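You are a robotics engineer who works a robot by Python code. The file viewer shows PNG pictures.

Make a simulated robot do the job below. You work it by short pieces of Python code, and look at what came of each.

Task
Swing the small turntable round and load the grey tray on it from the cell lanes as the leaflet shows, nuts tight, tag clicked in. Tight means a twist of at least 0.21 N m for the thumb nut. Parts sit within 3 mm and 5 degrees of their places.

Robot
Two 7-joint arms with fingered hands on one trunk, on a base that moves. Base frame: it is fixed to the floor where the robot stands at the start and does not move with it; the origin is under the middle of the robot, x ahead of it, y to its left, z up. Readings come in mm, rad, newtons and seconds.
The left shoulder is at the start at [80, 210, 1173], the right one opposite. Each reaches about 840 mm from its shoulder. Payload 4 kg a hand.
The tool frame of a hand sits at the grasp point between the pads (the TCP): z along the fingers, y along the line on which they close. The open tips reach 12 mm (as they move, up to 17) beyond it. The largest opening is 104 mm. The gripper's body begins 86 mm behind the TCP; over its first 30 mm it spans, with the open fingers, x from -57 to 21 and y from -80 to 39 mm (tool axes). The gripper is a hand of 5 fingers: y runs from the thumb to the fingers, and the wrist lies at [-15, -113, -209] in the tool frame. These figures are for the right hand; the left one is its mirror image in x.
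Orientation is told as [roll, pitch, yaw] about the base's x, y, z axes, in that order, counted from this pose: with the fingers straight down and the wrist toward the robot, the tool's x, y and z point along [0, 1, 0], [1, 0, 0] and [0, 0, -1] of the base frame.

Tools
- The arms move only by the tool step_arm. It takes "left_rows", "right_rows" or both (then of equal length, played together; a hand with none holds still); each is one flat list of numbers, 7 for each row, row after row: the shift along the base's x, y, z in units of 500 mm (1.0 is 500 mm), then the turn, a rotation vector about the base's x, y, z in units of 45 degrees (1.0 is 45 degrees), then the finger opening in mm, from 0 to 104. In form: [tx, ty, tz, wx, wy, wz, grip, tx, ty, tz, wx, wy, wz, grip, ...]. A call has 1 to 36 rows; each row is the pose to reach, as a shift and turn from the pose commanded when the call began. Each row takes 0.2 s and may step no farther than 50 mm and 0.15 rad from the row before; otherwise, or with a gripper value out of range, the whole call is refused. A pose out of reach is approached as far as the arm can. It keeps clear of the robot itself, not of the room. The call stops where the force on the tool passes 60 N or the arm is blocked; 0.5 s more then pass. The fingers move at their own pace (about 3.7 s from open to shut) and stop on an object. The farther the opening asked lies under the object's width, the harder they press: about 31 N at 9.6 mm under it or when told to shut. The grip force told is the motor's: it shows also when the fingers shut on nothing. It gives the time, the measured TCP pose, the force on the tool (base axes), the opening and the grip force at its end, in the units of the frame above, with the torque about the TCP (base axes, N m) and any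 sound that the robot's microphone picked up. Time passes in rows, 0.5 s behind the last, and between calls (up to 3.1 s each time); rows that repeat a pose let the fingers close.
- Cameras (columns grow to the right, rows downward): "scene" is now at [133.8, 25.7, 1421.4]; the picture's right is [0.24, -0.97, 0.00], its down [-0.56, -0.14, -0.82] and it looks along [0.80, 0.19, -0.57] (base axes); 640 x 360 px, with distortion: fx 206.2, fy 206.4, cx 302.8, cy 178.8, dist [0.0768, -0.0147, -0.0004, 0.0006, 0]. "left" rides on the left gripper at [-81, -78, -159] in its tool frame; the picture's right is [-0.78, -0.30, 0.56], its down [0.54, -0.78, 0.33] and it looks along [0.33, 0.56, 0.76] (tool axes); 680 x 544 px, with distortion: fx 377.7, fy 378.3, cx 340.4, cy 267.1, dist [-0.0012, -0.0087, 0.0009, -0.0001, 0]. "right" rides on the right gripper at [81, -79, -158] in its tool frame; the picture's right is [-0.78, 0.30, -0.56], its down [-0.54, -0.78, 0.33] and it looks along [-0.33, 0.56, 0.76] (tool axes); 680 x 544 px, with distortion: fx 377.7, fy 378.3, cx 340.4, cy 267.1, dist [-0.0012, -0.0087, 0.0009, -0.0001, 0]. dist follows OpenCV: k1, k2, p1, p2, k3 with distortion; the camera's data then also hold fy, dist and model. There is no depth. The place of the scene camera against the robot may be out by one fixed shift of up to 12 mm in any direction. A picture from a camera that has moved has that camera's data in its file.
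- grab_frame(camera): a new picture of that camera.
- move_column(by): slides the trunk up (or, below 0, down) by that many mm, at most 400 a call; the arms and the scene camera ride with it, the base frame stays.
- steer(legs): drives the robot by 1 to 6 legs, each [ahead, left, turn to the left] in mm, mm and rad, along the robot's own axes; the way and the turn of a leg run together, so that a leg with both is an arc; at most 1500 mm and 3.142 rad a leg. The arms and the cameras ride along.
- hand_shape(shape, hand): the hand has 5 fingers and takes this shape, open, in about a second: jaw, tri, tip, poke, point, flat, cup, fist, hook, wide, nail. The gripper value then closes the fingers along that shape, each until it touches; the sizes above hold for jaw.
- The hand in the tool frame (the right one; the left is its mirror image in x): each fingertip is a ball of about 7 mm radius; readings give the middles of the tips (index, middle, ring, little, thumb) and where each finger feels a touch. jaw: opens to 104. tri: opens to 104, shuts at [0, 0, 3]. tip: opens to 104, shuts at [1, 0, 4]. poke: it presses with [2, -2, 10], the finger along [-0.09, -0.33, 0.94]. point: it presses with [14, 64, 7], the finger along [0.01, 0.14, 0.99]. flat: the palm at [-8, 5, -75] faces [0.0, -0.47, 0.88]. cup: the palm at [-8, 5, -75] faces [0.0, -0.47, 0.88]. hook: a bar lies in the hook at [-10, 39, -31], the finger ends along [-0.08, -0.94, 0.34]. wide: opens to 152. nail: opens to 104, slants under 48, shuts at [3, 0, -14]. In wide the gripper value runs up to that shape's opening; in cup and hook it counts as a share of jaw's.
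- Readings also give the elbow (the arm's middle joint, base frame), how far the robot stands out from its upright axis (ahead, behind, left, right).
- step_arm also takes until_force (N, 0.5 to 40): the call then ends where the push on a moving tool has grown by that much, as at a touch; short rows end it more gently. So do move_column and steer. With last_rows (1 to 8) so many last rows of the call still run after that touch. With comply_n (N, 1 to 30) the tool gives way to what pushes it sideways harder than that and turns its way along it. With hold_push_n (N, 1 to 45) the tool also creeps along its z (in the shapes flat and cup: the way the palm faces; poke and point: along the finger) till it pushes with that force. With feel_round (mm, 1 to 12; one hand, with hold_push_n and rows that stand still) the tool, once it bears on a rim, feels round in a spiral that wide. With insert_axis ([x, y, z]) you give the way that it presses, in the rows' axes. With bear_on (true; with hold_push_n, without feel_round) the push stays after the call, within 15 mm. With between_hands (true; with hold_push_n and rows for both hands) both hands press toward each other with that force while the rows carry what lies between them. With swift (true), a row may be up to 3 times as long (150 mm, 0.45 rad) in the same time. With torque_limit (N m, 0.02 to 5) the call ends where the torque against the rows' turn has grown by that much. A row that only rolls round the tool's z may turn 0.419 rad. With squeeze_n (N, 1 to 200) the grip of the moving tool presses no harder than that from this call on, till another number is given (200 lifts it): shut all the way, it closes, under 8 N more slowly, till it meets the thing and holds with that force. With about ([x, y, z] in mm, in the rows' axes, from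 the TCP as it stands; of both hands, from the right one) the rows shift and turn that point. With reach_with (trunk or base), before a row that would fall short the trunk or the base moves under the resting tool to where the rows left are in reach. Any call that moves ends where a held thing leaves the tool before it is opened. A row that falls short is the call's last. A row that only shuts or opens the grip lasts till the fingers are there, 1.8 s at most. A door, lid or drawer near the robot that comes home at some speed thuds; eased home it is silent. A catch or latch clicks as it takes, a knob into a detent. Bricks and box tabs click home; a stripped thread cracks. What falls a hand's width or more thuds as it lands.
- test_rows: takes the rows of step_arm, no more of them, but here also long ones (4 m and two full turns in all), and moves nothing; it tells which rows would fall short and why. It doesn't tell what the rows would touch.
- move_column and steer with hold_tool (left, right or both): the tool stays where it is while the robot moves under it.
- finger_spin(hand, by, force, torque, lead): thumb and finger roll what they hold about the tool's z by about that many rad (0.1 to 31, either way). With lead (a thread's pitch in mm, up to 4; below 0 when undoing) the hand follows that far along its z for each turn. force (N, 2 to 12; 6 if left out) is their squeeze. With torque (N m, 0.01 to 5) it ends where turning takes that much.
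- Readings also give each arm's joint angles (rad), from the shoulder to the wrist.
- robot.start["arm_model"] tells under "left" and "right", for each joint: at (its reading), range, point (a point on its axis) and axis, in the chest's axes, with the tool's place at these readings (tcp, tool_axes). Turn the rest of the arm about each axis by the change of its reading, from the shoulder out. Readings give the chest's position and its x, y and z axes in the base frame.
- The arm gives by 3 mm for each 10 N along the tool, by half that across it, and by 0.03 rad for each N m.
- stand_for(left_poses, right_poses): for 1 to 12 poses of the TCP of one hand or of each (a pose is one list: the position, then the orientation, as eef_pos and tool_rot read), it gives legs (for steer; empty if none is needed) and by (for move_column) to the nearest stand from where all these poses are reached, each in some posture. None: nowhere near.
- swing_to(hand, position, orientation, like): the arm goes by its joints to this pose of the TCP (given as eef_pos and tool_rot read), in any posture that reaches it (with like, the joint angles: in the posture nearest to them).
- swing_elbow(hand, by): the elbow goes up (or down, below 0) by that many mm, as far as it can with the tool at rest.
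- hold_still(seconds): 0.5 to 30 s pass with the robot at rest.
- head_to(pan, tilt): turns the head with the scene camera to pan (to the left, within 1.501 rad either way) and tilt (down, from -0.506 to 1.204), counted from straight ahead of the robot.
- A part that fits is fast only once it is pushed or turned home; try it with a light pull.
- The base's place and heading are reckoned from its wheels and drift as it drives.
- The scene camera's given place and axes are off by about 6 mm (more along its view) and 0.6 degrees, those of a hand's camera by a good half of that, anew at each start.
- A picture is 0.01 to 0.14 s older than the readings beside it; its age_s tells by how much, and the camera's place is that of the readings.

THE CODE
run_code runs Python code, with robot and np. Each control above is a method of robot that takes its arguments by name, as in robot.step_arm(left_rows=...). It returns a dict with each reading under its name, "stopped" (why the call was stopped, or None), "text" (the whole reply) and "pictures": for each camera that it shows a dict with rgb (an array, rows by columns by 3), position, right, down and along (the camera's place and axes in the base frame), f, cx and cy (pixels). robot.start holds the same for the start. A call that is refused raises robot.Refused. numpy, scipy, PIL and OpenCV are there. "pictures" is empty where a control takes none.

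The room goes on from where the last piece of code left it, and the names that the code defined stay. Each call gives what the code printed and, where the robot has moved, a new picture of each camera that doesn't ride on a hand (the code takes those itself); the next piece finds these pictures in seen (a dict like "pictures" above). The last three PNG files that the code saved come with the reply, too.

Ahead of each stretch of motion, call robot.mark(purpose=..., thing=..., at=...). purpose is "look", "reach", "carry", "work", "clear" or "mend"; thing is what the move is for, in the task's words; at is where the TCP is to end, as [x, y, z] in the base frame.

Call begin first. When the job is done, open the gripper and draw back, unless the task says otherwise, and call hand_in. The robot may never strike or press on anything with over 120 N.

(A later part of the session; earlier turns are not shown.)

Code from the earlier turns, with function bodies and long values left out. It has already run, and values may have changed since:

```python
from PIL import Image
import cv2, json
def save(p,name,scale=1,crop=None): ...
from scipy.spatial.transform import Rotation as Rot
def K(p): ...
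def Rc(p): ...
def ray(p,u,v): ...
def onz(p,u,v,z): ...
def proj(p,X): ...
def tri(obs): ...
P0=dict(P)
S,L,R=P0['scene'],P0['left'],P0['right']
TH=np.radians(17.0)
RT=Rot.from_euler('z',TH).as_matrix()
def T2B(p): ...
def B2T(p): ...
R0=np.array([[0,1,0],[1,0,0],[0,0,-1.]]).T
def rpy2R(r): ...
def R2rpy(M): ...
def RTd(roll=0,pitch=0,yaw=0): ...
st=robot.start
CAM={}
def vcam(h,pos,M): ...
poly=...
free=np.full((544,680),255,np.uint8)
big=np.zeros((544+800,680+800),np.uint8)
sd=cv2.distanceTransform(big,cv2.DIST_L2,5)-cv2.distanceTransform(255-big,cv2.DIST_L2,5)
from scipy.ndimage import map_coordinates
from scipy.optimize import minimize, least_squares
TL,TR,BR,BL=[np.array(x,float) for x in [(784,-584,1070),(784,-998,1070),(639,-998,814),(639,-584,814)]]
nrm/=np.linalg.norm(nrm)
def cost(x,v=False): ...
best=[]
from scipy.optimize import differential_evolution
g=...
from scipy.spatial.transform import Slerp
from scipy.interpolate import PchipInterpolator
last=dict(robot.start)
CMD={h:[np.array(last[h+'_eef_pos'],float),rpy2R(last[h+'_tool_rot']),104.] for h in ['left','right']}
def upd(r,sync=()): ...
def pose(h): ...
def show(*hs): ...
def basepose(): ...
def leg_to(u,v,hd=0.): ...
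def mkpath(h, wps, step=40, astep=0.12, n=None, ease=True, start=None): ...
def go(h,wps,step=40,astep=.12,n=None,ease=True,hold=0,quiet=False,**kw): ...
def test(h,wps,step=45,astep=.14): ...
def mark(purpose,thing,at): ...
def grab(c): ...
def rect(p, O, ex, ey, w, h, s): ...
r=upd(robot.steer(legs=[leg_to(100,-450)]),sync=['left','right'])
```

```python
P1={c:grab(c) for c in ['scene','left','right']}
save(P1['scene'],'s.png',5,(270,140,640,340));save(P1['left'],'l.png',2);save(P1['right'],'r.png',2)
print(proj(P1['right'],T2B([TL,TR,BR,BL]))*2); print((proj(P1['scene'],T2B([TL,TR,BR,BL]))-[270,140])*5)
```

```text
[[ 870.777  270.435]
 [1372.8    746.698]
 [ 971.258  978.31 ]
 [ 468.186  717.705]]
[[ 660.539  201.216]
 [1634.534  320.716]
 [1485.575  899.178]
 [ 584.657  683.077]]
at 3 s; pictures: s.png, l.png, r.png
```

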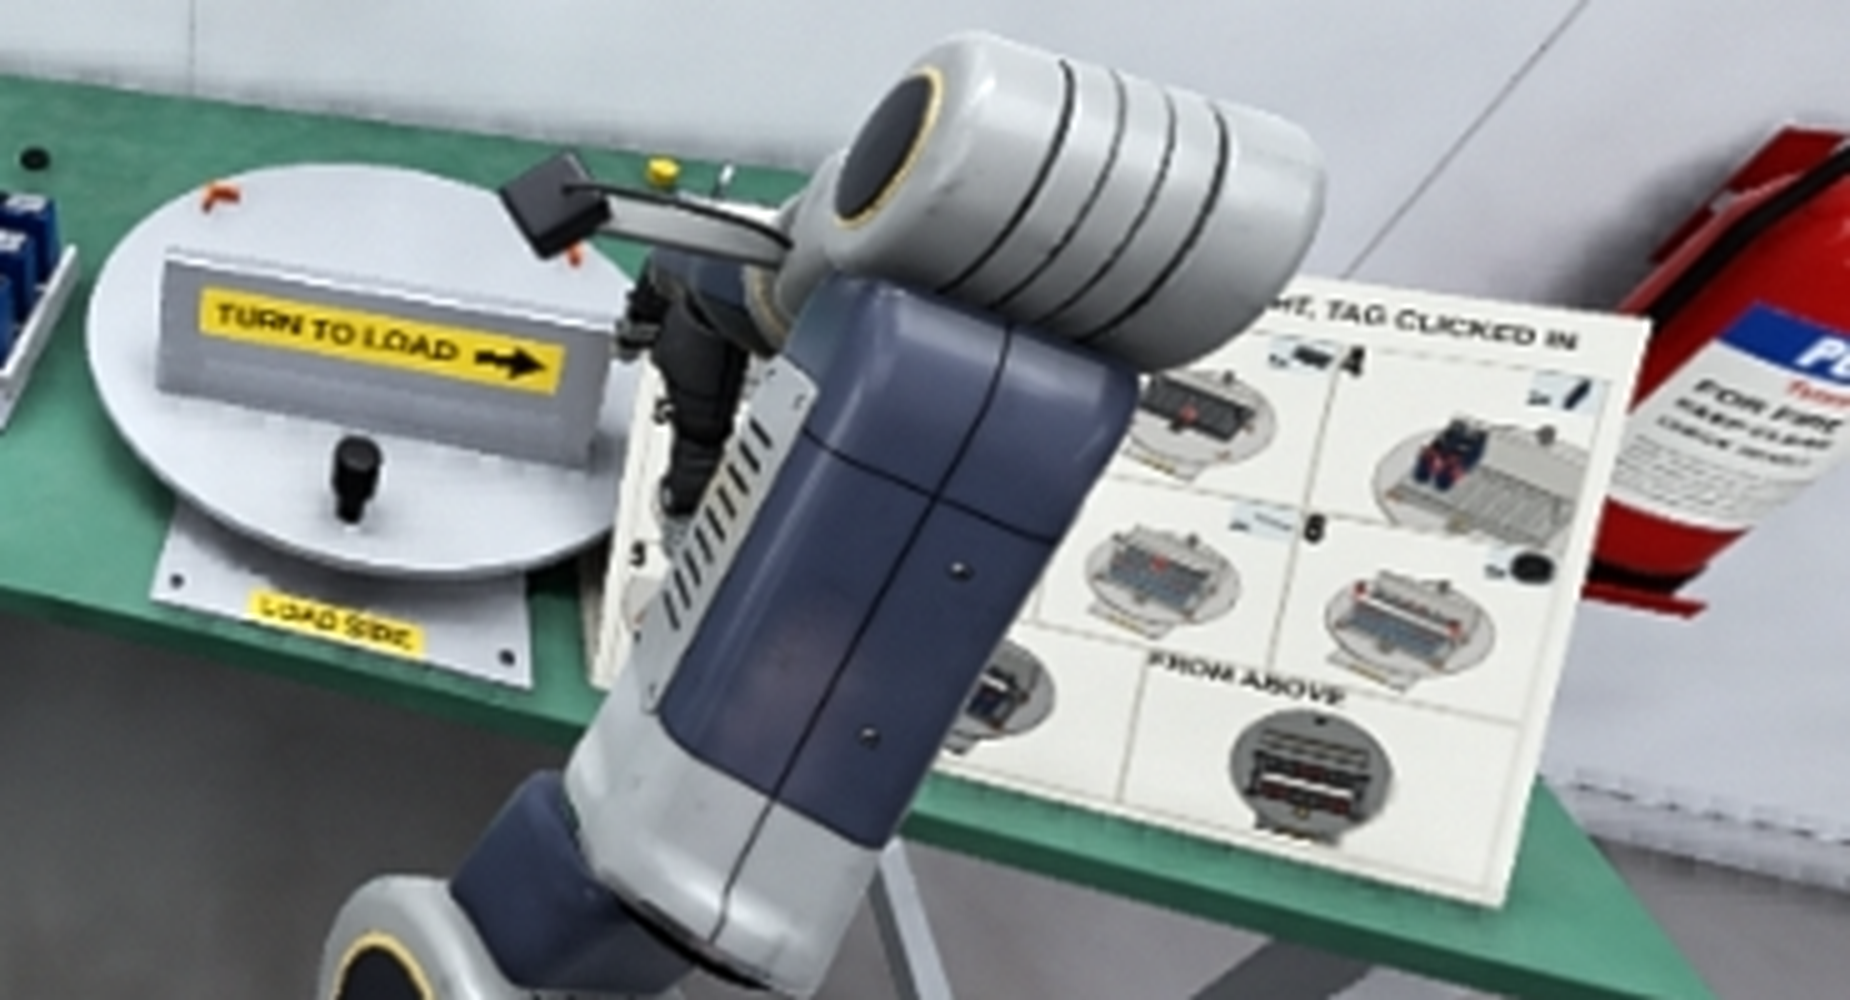

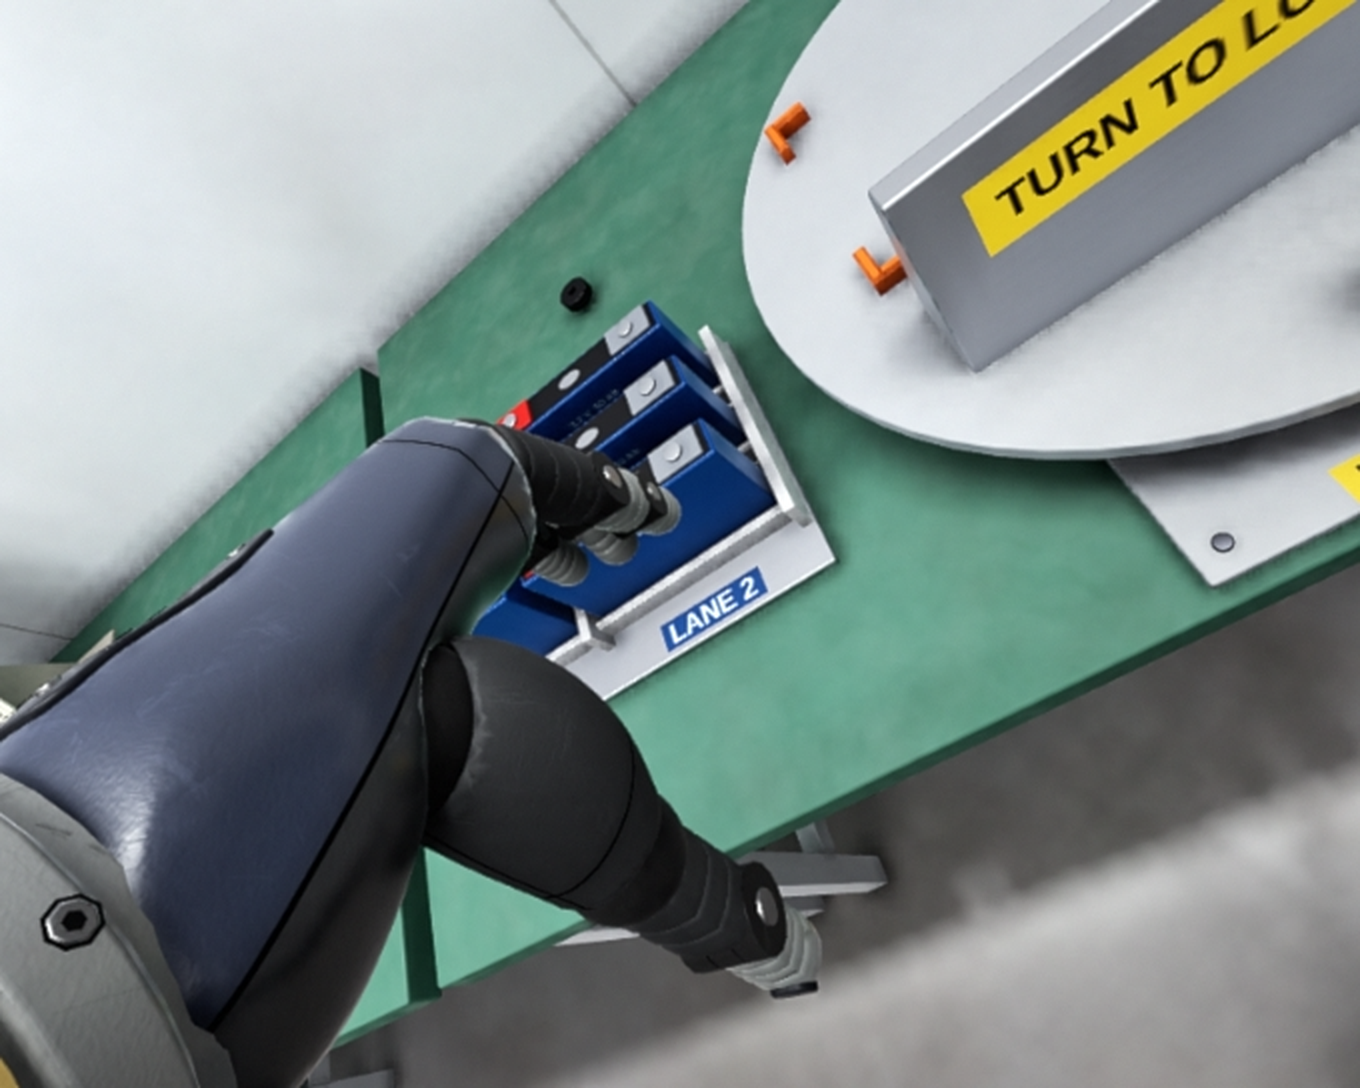

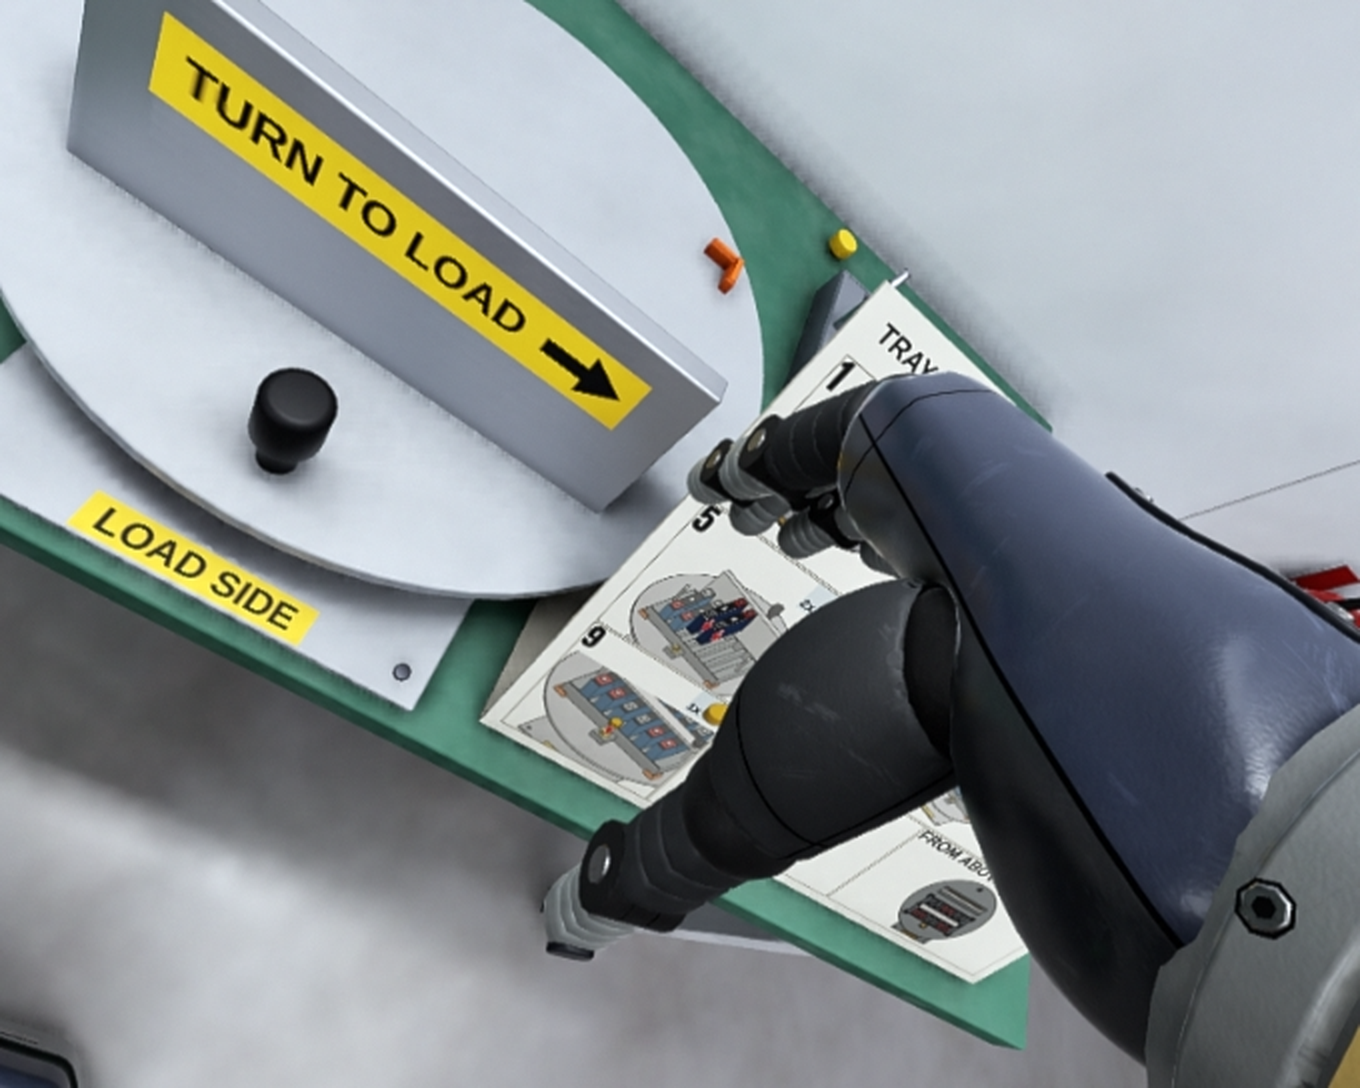

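```python
mark('look','leaflet',(646,-782,1046))
go('right',[((646,-782,1046),(3,-24,18))])
def grabn(c,n=4):
    ps=[grab(c) for i in range(n)];p=dict(ps[-1]);p['rgb']=np.mean([q['rgb'] for q in ps],0).round().astype(np.uint8);return p
LF1=grabn('right')
ex=np.array([0,-1,0.]);ey=(BL-TL)/np.linalg.norm(BL-TL)
save(LF1,'r.png',2)
Image.fromarray(rect(LF1,TL,ex,ey,300,300,5)).save('a.png')
```

```text
t 5.6 stopped None []
right T [ 643.4 -784.5 1046.8] [  2.8 -24.2  18.1] F(T) [-0.2 -0.4 -0.3] M [-0.01  0.    0.02] w 103.9 gf 0.2 q [-0.084, 1.094, 1.028, 1.731, 0.099, -1.958, -1.082] elb [ 438. -618. 1025.]
at 6 s; pictures: scene, r.png, a.png
```

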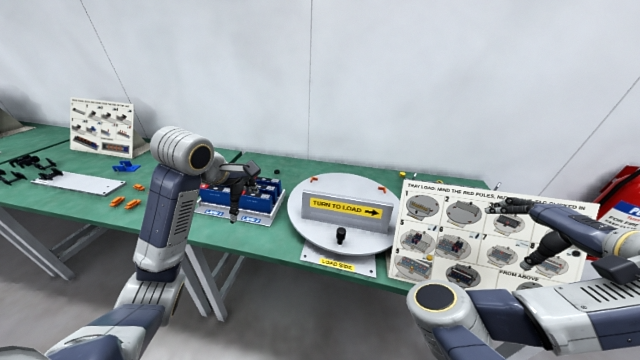

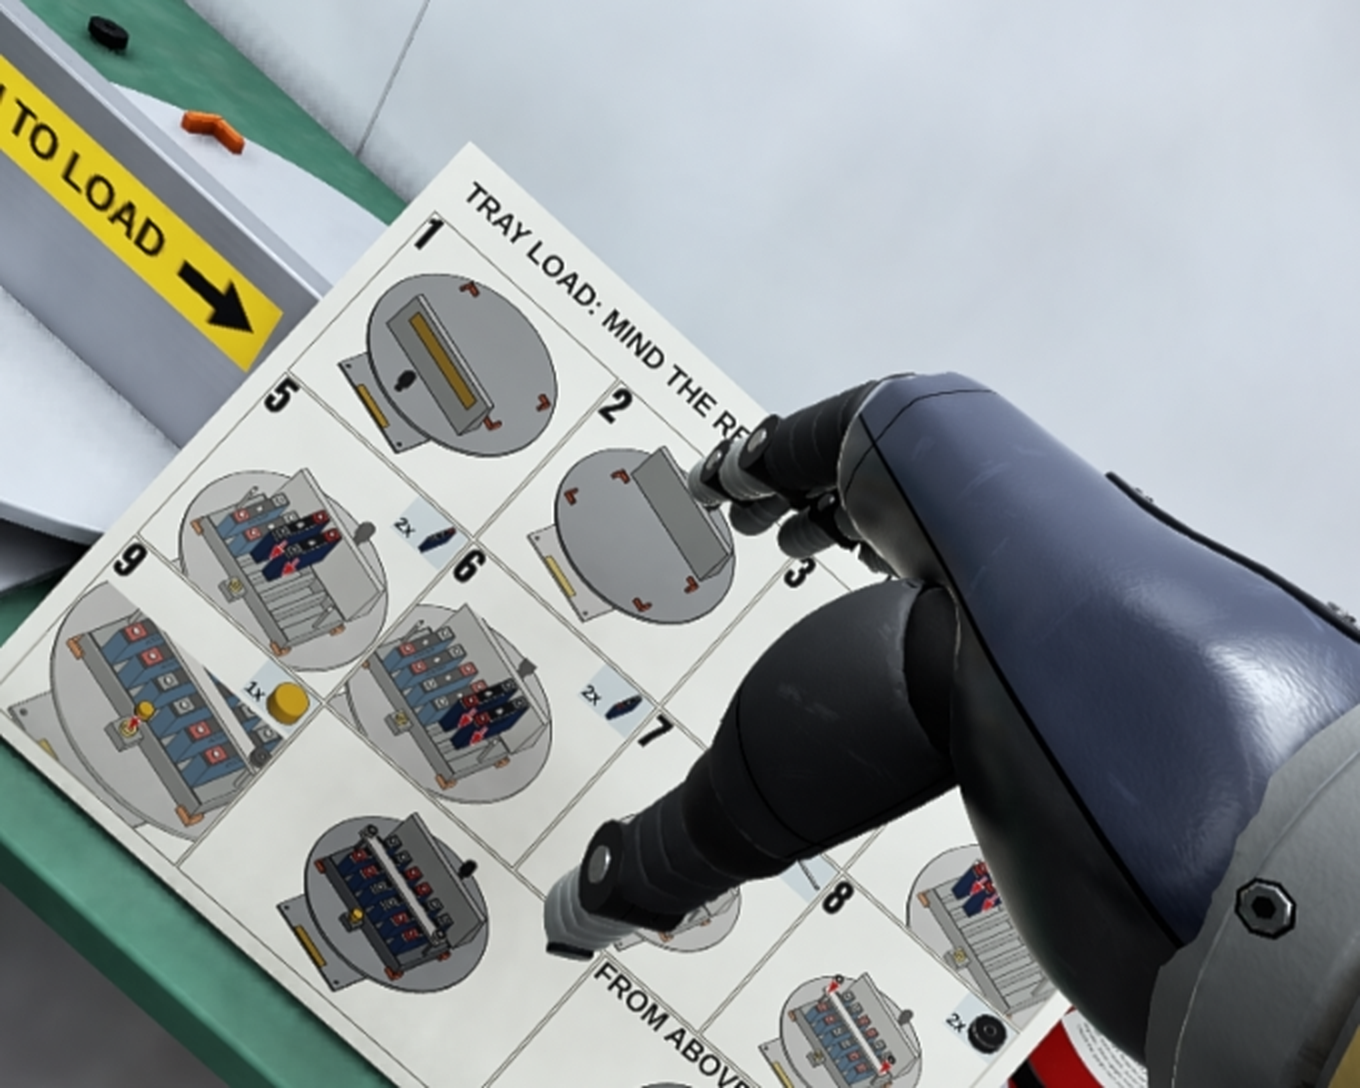

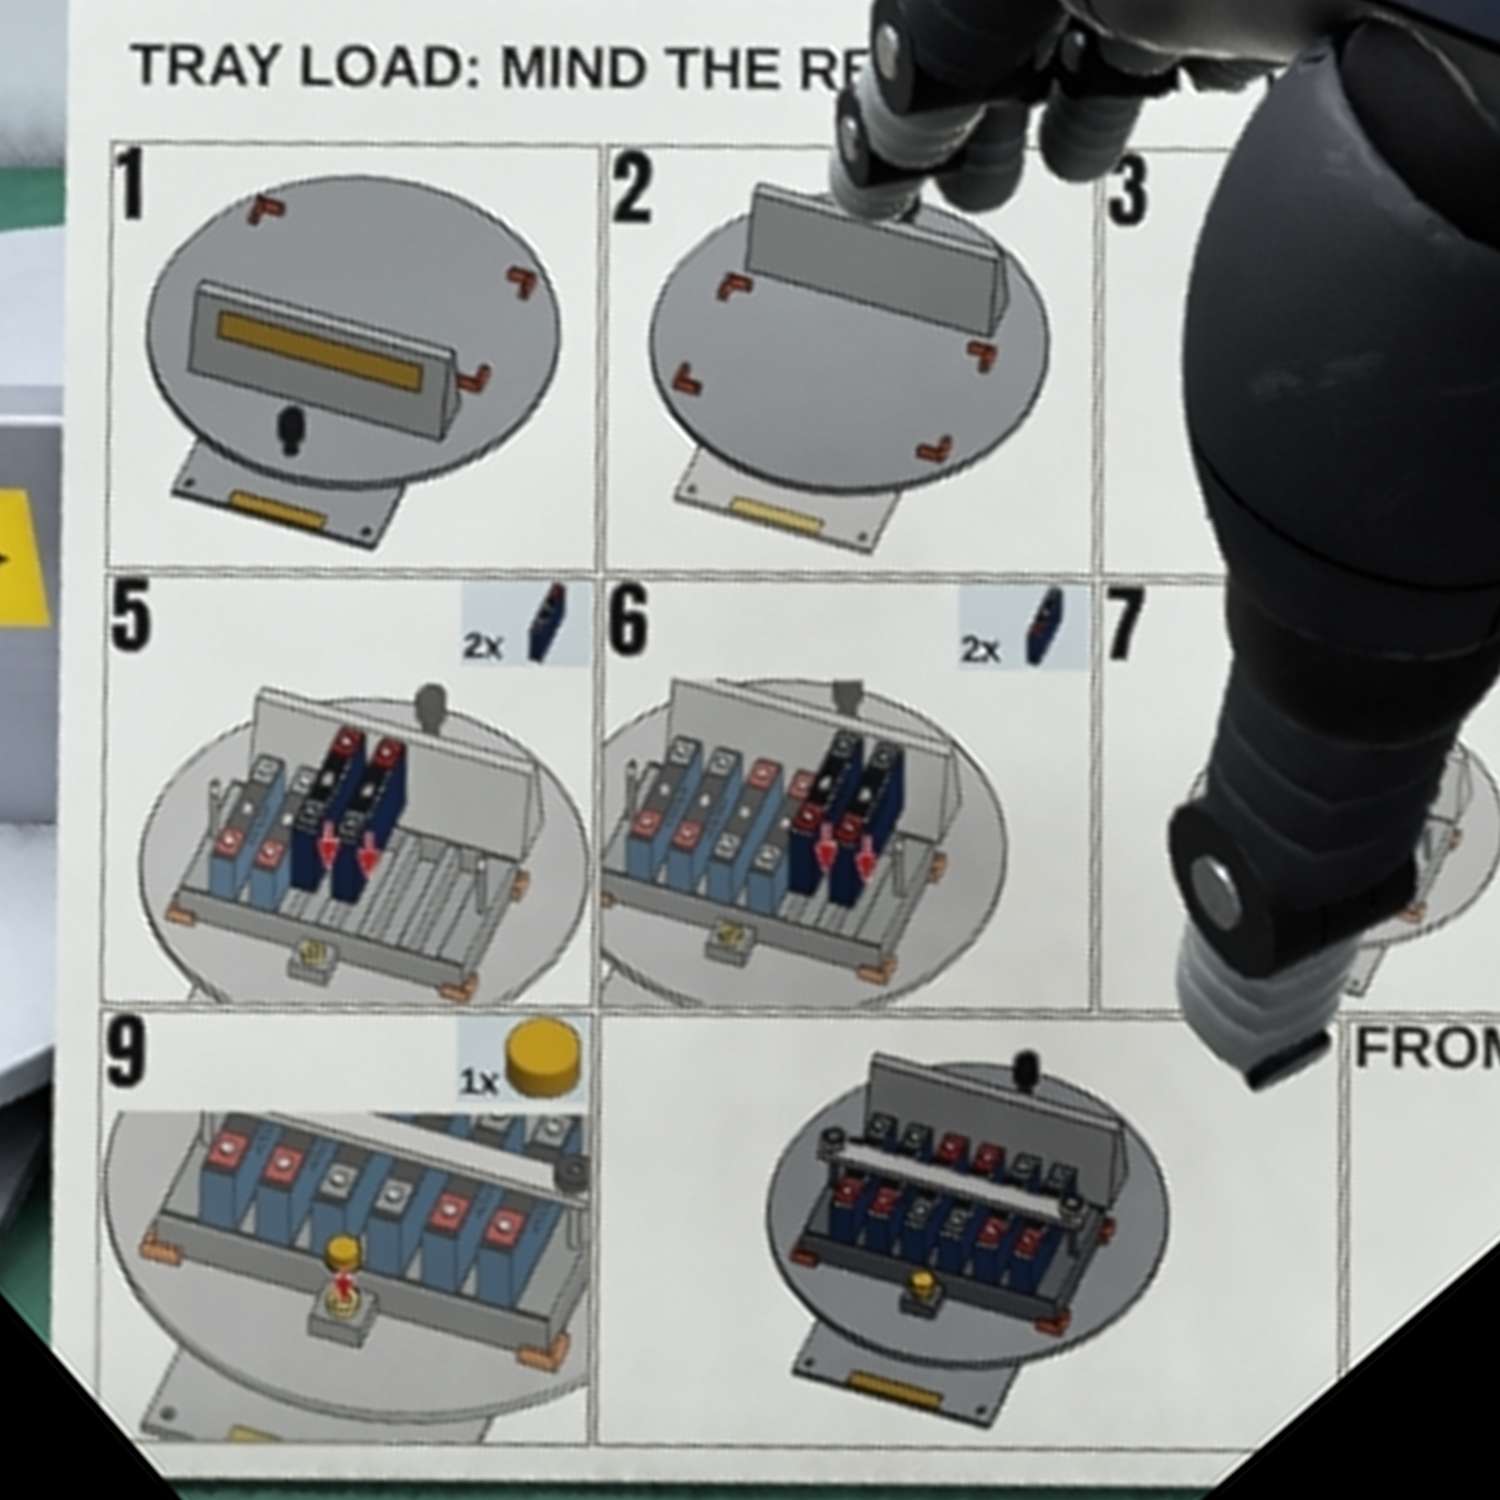

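```python
mark('look','leaflet',(646,-985,1046))
go('right',[((646,-985,1046),(3,-24,18))])
LF2=grabn('right')
save(LF2,'r.png',2)
Image.fromarray(rect(LF2,TL+ex*190,ex,ey,250,300,6)).save('a.png')
```

```text
t 8.2 stopped None []
right T [ 642.5 -986.7 1047.6] [  2.8 -24.2  18.1] F(T) [ 0.3 -1.1 -0.1] M [ 0.02 -0.01 -0.02] w 103.9 gf 0.1 q [0.539, 1.311, 0.988, 1.021, 0.115, -1.878, -1.309] elb [ 433. -791. 1085.]
at 8 s; pictures: scene, r.png, a.png
```

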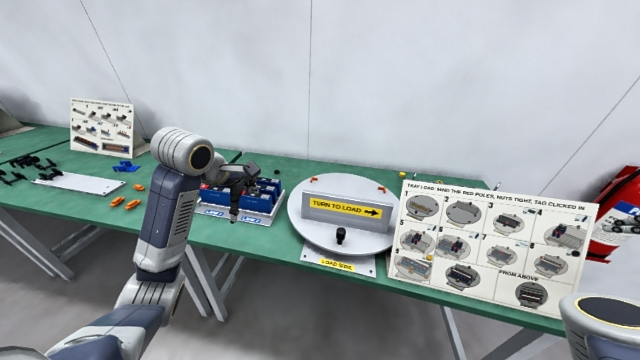

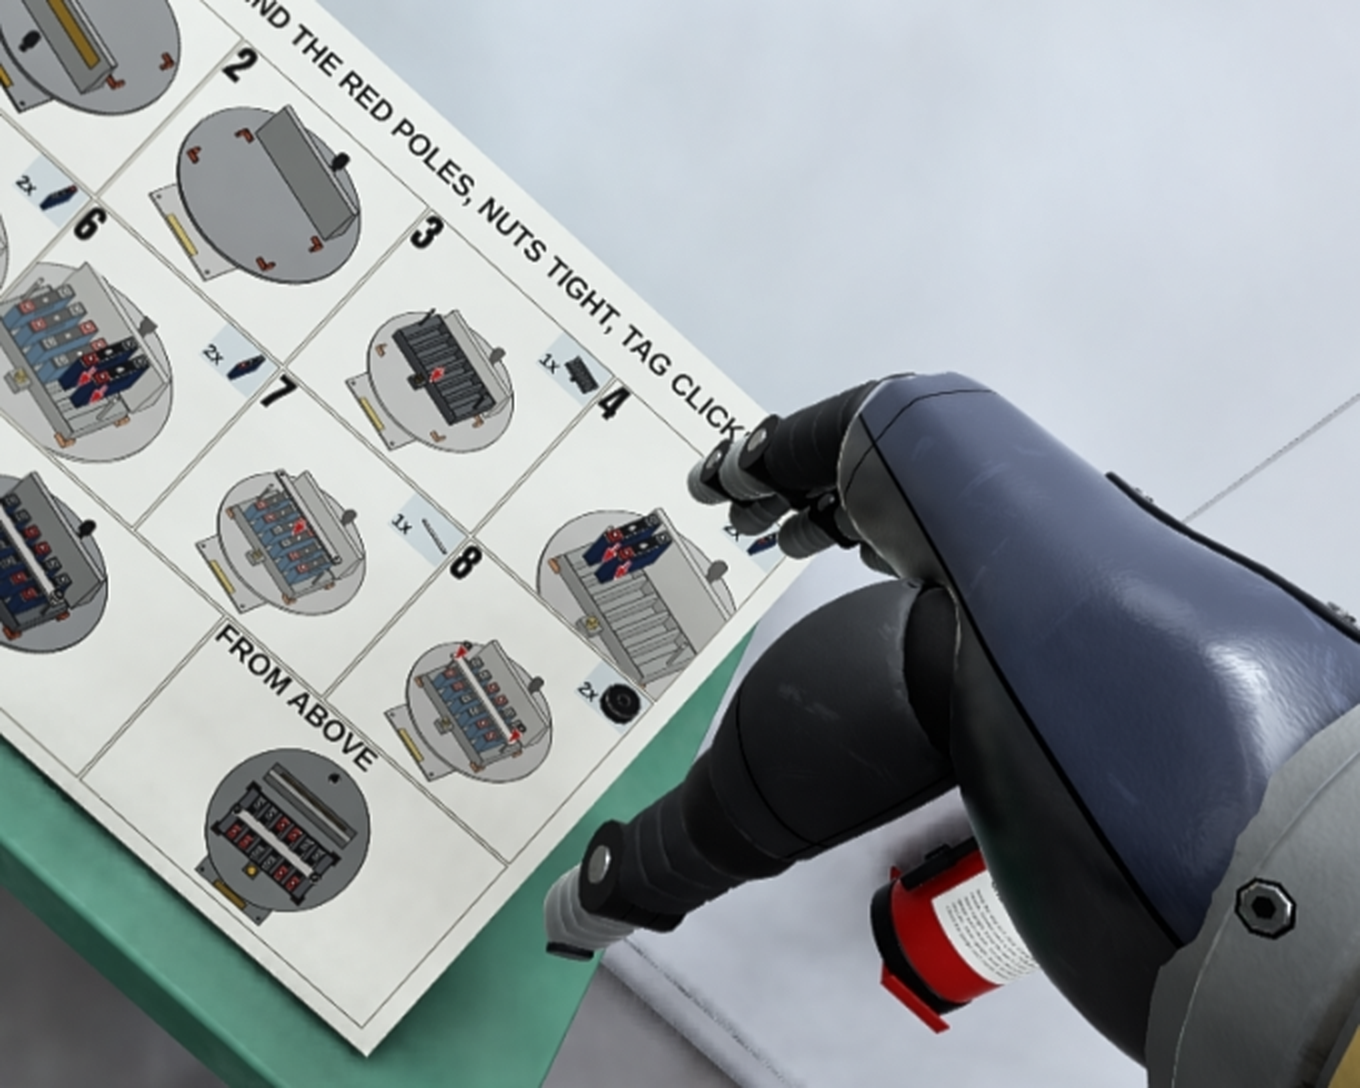

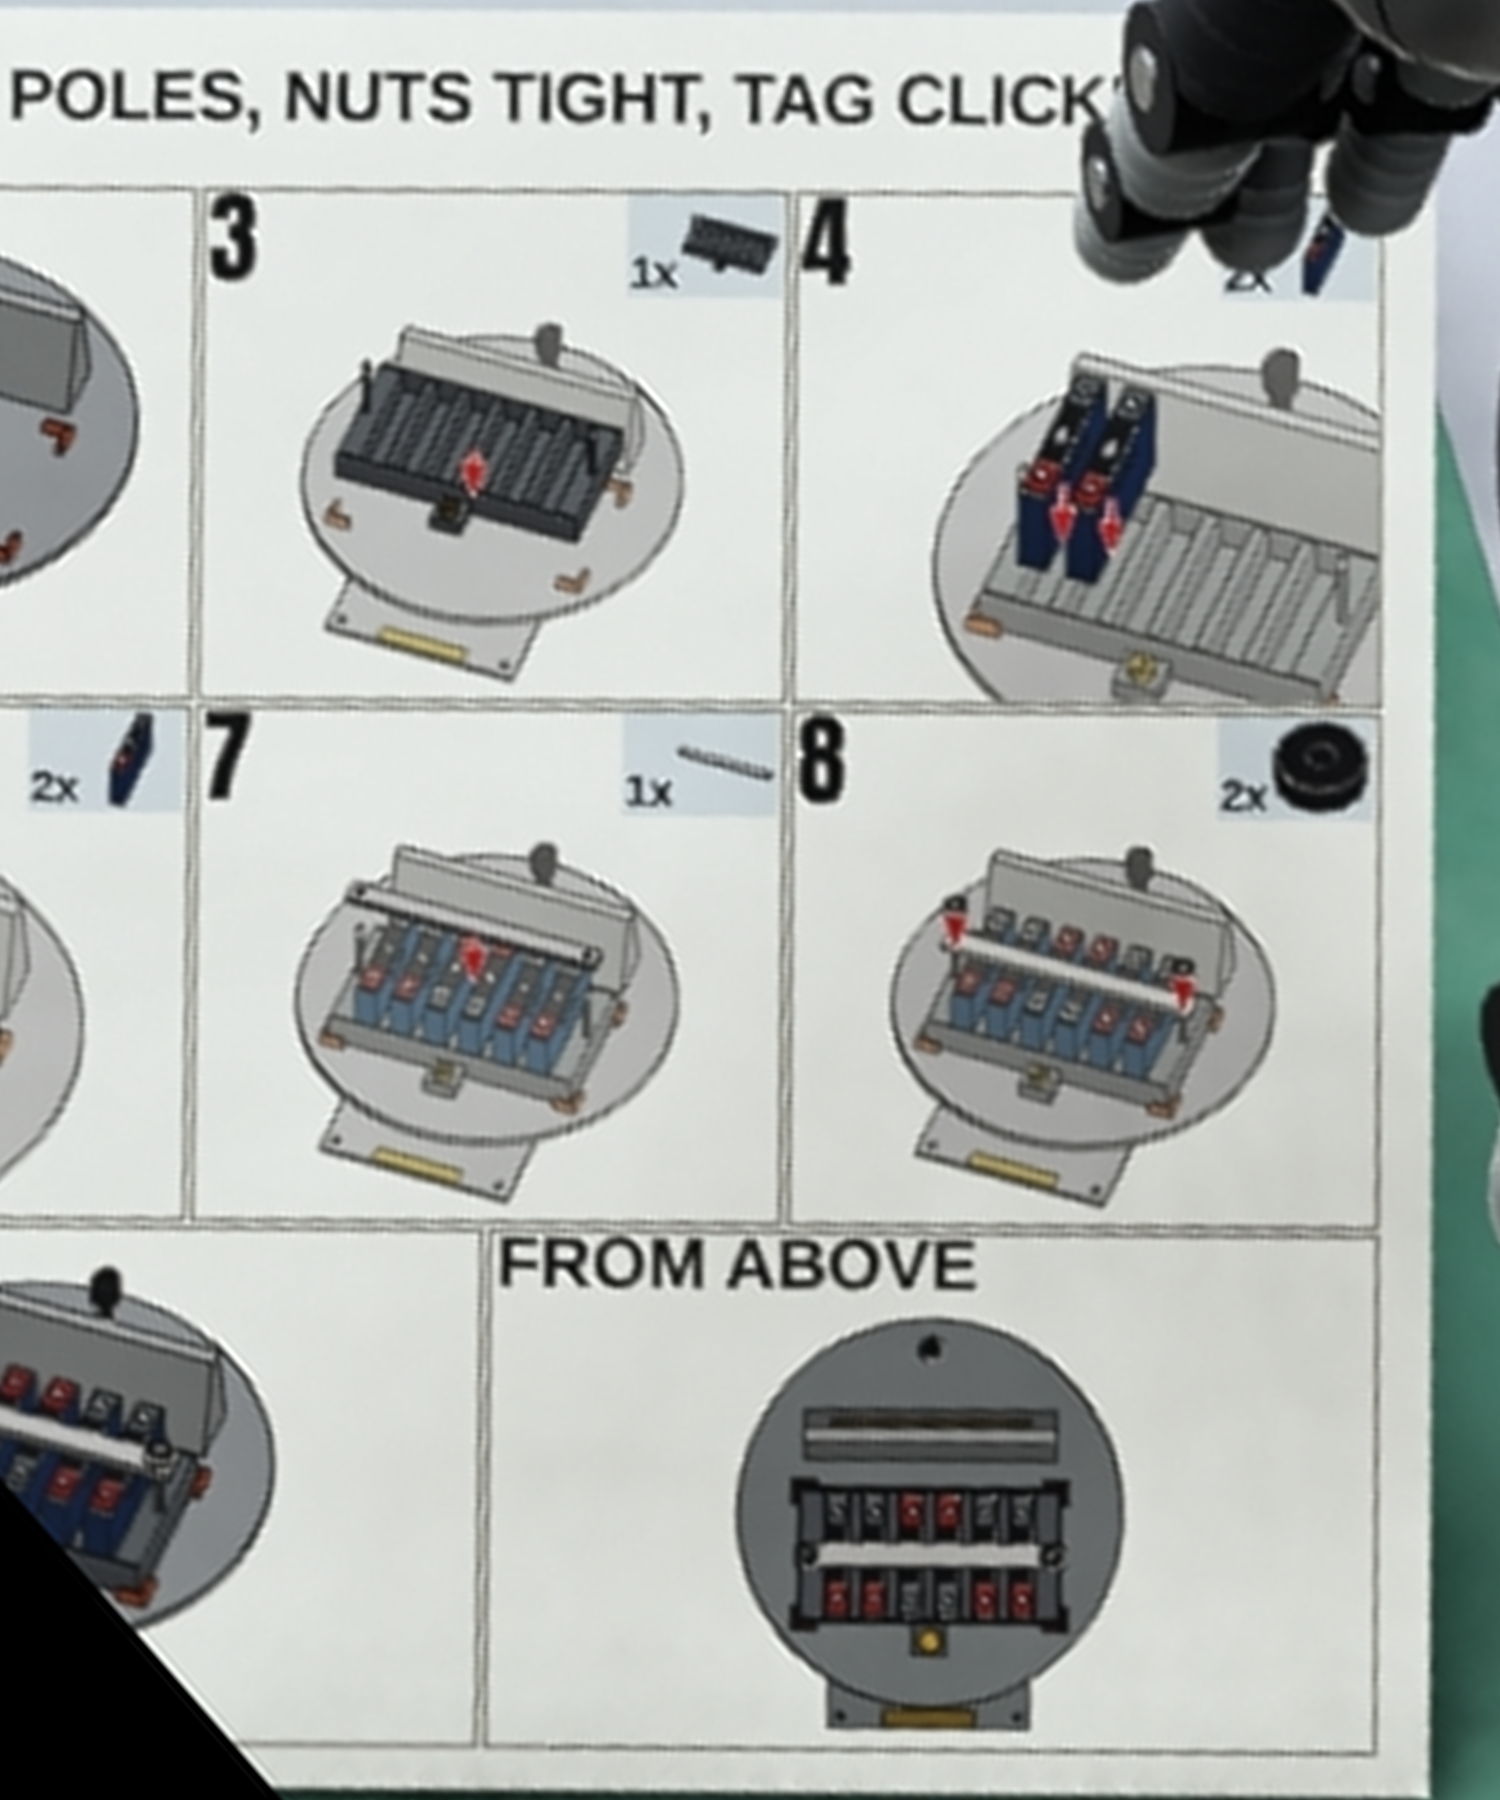

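```python
def triT(obs):
    X,e=tri(obs);return B2T(X).round(1),e
def onzT(p,u,v,z): return B2T(onz(p,u,v,z)).round(1)
S1,L1,R1=P1['scene'],P1['left'],P1['right']
S2=grabn('scene')
print('wall BL',triT([(L1,977/2,370/2),(R1,68/2,149/2)]), triT([(L1,977/2,370/2),(R1,68/2,149/2),(R,578/2,261/2)]))
print('wall TL',triT([(L1,885/2,208/2),(R,672/2,120/2)]))
print('wall TR',triT([(R1,721/2,400/2),(R,998/2,338/2)]))
print('base FL',triT([(L1,1212/2,585/2),(R,557/2,485/2)]))
print('base FR',triT([(R1,413/2,710/2),(R,826/2,578/2)]))
print('leaf TL',triT([(R1,889/2,282/2),(LF1,470/2,142/2)]))
print('leaf BL',onzT(R1,479/2,720/2,814),'BR',onzT(LF2,368/2,1056/2,814))
print('lane FR',triT([(L1,835/2,560/2),(L,1078/2,202/2),(R,364/2,251/2)]))
print('nut',triT([(L1,576/2,294/2),(L,657/2,161/2),(LF1,108/2,33/2)]))
print('tag',triT([(R1,843/2,243/2),(R,909/2,157/2),(S2,402.4,174.4)]))
print('knob top',triT([(R1,298/2,397/2),(S1,270+357/5,140+452/5)]))
save(S2,'s.png',6,(180,130,440,290))
```

```text
wall BL (array([ 758.3, -294.3,  864.6]), [5.2, 5.2]) (array([ 760.9, -292.6,  862.8]), [6.6, 4.1, 3.1])
wall TL (array([ 766.8, -290.3,  977.5]), [3.5, 3.5])
wall TR (array([ 788. , -590. ,  965.1]), [0.4, 0.4])
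base FL (array([ 622.2, -317.2,  821.6]), [2.2, 2.2])
base FR (array([ 631.3, -557.1,  808.9]), [0.4, 0.4])
leaf TL (array([ 790.8, -595.1, 1068.7]), [0.7, 0.7])
leaf BL [ 640.5 -589.9  814. ] BR [  634.8 -1012.2   814. ]
lane FR (array([ 737. , -172.9,  805.9]), [2.4, 5.3, 6.8])
nut (array([1100.9,  -74.7,  811.4]), [4.4, 5.0, 8.0])
tag (array([1241. , -714.8,  814.4]), [2.3, 0.4, 2.0])
knob top (array([ 694.9, -435.9,  911.7]), [1.3, 1.3])
at 8 s; pictures: s.png
```

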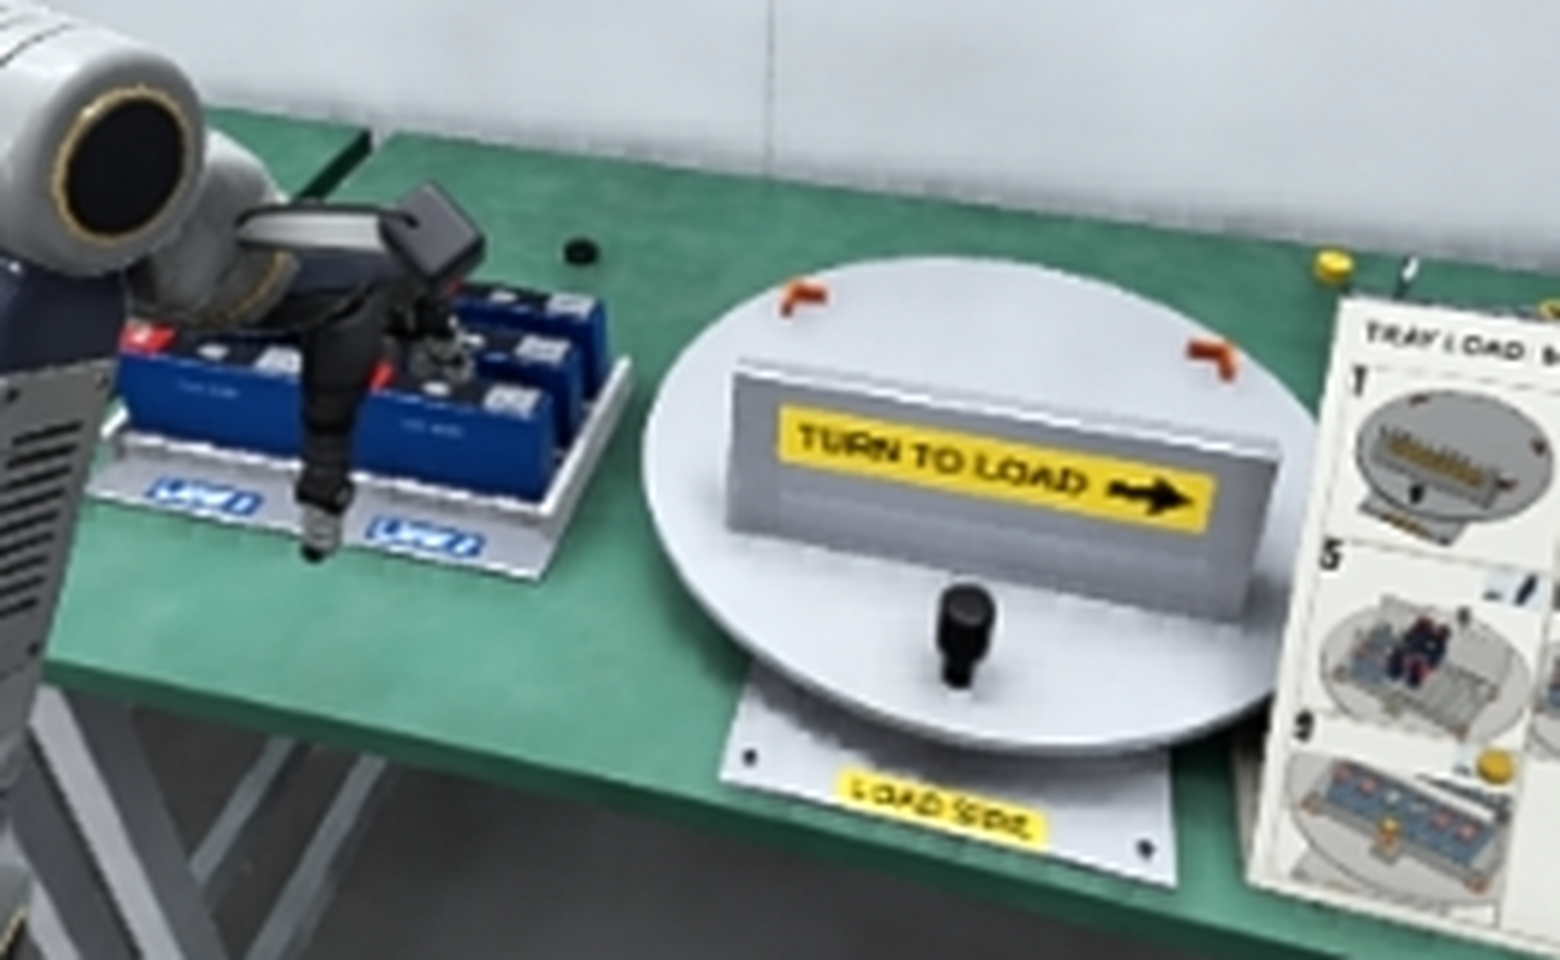

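```python
AM=robot.start['arm_model']
def rodr(a,t):
    Kx=np.array([[0,-a[2],a[1]],[a[2],0,-a[0]],[-a[1],a[0],0]]);return np.eye(3)+np.sin(t)*Kx+(1-np.cos(t))*Kx@Kx
AMn={h:dict(at=np.array(AM[h]['at']),rg=np.array(AM[h]['range']),pt=np.array(AM[h]['point']),ax=np.array([np.array(a)/np.linalg.norm(a) for a in AM[h]['axis']]),tcp=np.array(AM[h]['tcp']),ta=np.array(AM[h]['tool_axes']).T) for h in AM}
def fk(h,q):
    m=AMn[h];Rm=np.eye(3);t=np.zeros(3);pts=[];axs=[]
    for i in range(7):
        pts.append(Rm@m['pt'][i]+t);axs.append(Rm@m['ax'][i])
        Ri=rodr(m['ax'][i],q[i]-m['at'][i]);t=t+Rm@(m['pt'][i]-Ri@m['pt'][i]);Rm=Rm@Ri
    return Rm@m['tcp']+t,Rm@m['ta'],np.array(pts),np.array(axs)
def ik(h,p,M,q0,it=40):
    q=np.array(q0,float);rg=AMn[h]['rg']
    for k in range(it):
        x,Rm,pts,axs=fk(h,q);e=np.r_[(p-x)/300,Rot.from_matrix(M@Rm.T).as_rotvec()]
        if np.linalg.norm(e)<1e-3:break
        J=np.vstack([np.cross(axs,x-pts).T/300,axs.T]);w=np.ones(7)
        for _ in range(3):
            Jw=J*w;dq=w*(Jw.T@np.linalg.solve(Jw@Jw.T+1e-3*np.eye(6),e))
            bad=((q+dq>rg[:,1])&(q>rg[:,1]-1e-3))|((q+dq<rg[:,0])&(q<rg[:,0]+1e-3))
            if not bad.any():break
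            w[bad]=0
        dq*=min(1,.4/max(1e-9,np.abs(dq).max()));q=np.clip(q+dq,rg[:,0],rg[:,1])
    return q,np.linalg.norm(e)
def tochest(stand,pT,rpy):
    u,v,z,hd=(list(stand)+[0])[:4];C=Rot.from_euler('z',hd,degrees=True).as_matrix()
    return C.T@(np.array(pT,float)-[u+3,v,z]),C.T@RT.T@(RTd(*rpy) if np.ndim(rpy)==1 else rpy)
def margin(h,q): rg=AMn[h]['rg'];return np.minimum(q-rg[:,0],rg[:,1]-q).min()
def sim(h,stand,poses,q0,verbose=True,nsub=8):
    q=np.array(q0);prev=fk(h,q)[:2];worst=0;mm=9
    u,v,z,hd=(list(stand)+[0])[:4];C=Rot.from_euler('z',hd,degrees=True).as_matrix()
    for pT,rpy in poses:
        p,M=tochest(stand,pT,rpy);sl=Slerp([0,1],Rot.from_matrix([prev[1],M]));we=0
        for s in np.linspace(0,1,nsub+1)[1:]:
            q,e=ik(h,prev[0]+s*(p-prev[0]),sl(s).as_matrix(),q);we=max(we,e)
        prev=(p,M);worst=max(worst,we);pts=fk(h,q)[2]@C.T+[u+3,v,z]
        if verbose:print(np.round(pT),np.round(rpy) if np.ndim(rpy)==1 else '','err %.3f/%.3f m %.2f'%(e,we,margin(h,q)),q.round(2),'elb',pts[3].round(0),'wr',pts[5].round(0))
    return q,worst
x,Rm,pts,_=fk('right',last['right_joint angles']);Cx=np.array(last['chest axes']).T
print(Cx@x+last['chest position'],last['right_eef_pos'],'wrist centre in tool',Rm.T@(pts[5]-x))
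print('wall foot',onzT(S,1760/3,682/3,0),'bin',onzT(S,1812/3,720/3,0),onzT(S,1900/3,772/3,0))
for z in [200,300,400]:print('base corner',onz(R,35,530,z))
# disc fit
eL=[(835,5),(775,100),(742,220),(760,320),(820,395),(920,438),(1050,452),(1200,440),(1355,398)]
eR=[(530,2),(620,70),(700,180),(745,270),(763,360),(600,582),(500,594),(380,578),(250,528),(130,447),(40,357),(3,298)]
eS=[(645,450),(700,345),(800,280),(950,255),(1100,280),(1230,345),(1310,425),(1270,695),(1180,735),(1050,747),(900,722),(760,640),(675,545)]
def circ(P):
    P=np.array(P)[:,:2];A=np.c_[2*P,np.ones(len(P))];s=np.linalg.lstsq(A,(P**2).sum(1),rcond=None)[0];r=np.sqrt(s[2]+s[0]**2+s[1]**2);return s[:2].round(1),round(r,1),np.std(np.linalg.norm(P-s[:2],axis=1)).round(2)
for z in [845,855,865]:
    print(z,circ([onzT(L1,u/2,v/2,z) for u,v in eL]),circ([onzT(R1,u/2,v/2,z) for u,v in eR]),circ([onzT(S2,180+u/6-.42,130+v/6-.42,z) for u,v in eS]))
```

```text
[ 901.326 -756.134 1047.452] [902.9, -755.7, 1047.6] wrist centre in tool [ -14.877 -113.523 -209.2  ]
wall foot [ 1314.6 -2484.6    -0. ] bin [ 1183.9 -2466.9     0. ] [ 1026.1 -2488.1     0. ]
base corner [261.412 -90.41  200.   ]
base corner [277.411 -85.279 300.   ]
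base corner [293.41  -80.148 400.   ]
845 (array([ 882.3, -444.6]), np.float64(232.7), np.float64(1.08)) (array([ 900. , -435.8]), np.float64(239.5), np.float64(2.49)) (array([ 903.2, -436.2]), np.float64(235.4), np.float64(3.54))
855 (array([ 872.4, -439.6]), np.float64(226.2), np.float64(1.07)) (array([ 889.9, -437.1]), np.float64(233.0), np.float64(2.42)) (array([ 891.6, -436. ]), np.float64(231.3), np.float64(3.48))
865 (array([ 862.4, -434.4]), np.float64(219.7), np.float64(1.04)) (array([ 879.8, -438.4]), np.float64(226.5), np.float64(2.35)) (array([ 880. , -435.7]), np.float64(227.2), np.float64(3.42))
at 8 s; pictures: none, as the robot has not moved
```

```python
mark('reach','turntable',(905,-180,1285))
upd(robot.move_column(by=240),sync=['left','right'])
upd(robot.head_to(pan=-0.05,tilt=0.98))
P2={c:grabn(c,2) for c in ['scene','left','right']}
show('left','right');print(last['chest position'],last['trunk travel left (down, up)'])
save(P2['scene'],'s.png',2.5);save(P2['right'],'r.png',2)
print(onzT(P2['scene'],303,359,815),basepose())
```

```text
t 12.9 stopped None []
left T [ 603.7 -179.6 1285.8] [ 0.1  0.1 -0.2] F(T) [0.7 0.3 0.1] M [ 0.03  0.01 -0.03] w 103.7 gf 0.0 q [0.609, 0.967, -0.456, 1.866, 0.555, -2.014, 0.229] elb [ 373.  -95. 1227.]
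right T [ 643.6 -987.3 1287.4] [  2.9 -24.2  18.2] F(T) [ 0.  -0.2  0.1] M [ 0.01 -0.    0.  ] w 103.9 gf 0.1 q [0.539, 1.318, 0.993, 1.018, 0.106, -1.878, -1.312] elb [ 435. -789. 1326.]
[229.7, -396.9, 1413.6] [-788.0, 52.0]
[ 130.2 -446.4  815. ] (np.float64(97.92020043912859), np.float64(-445.18140610986995), np.float64(-0.001705972839036063))
at 13 s; pictures: scene, s.png, r.png
```

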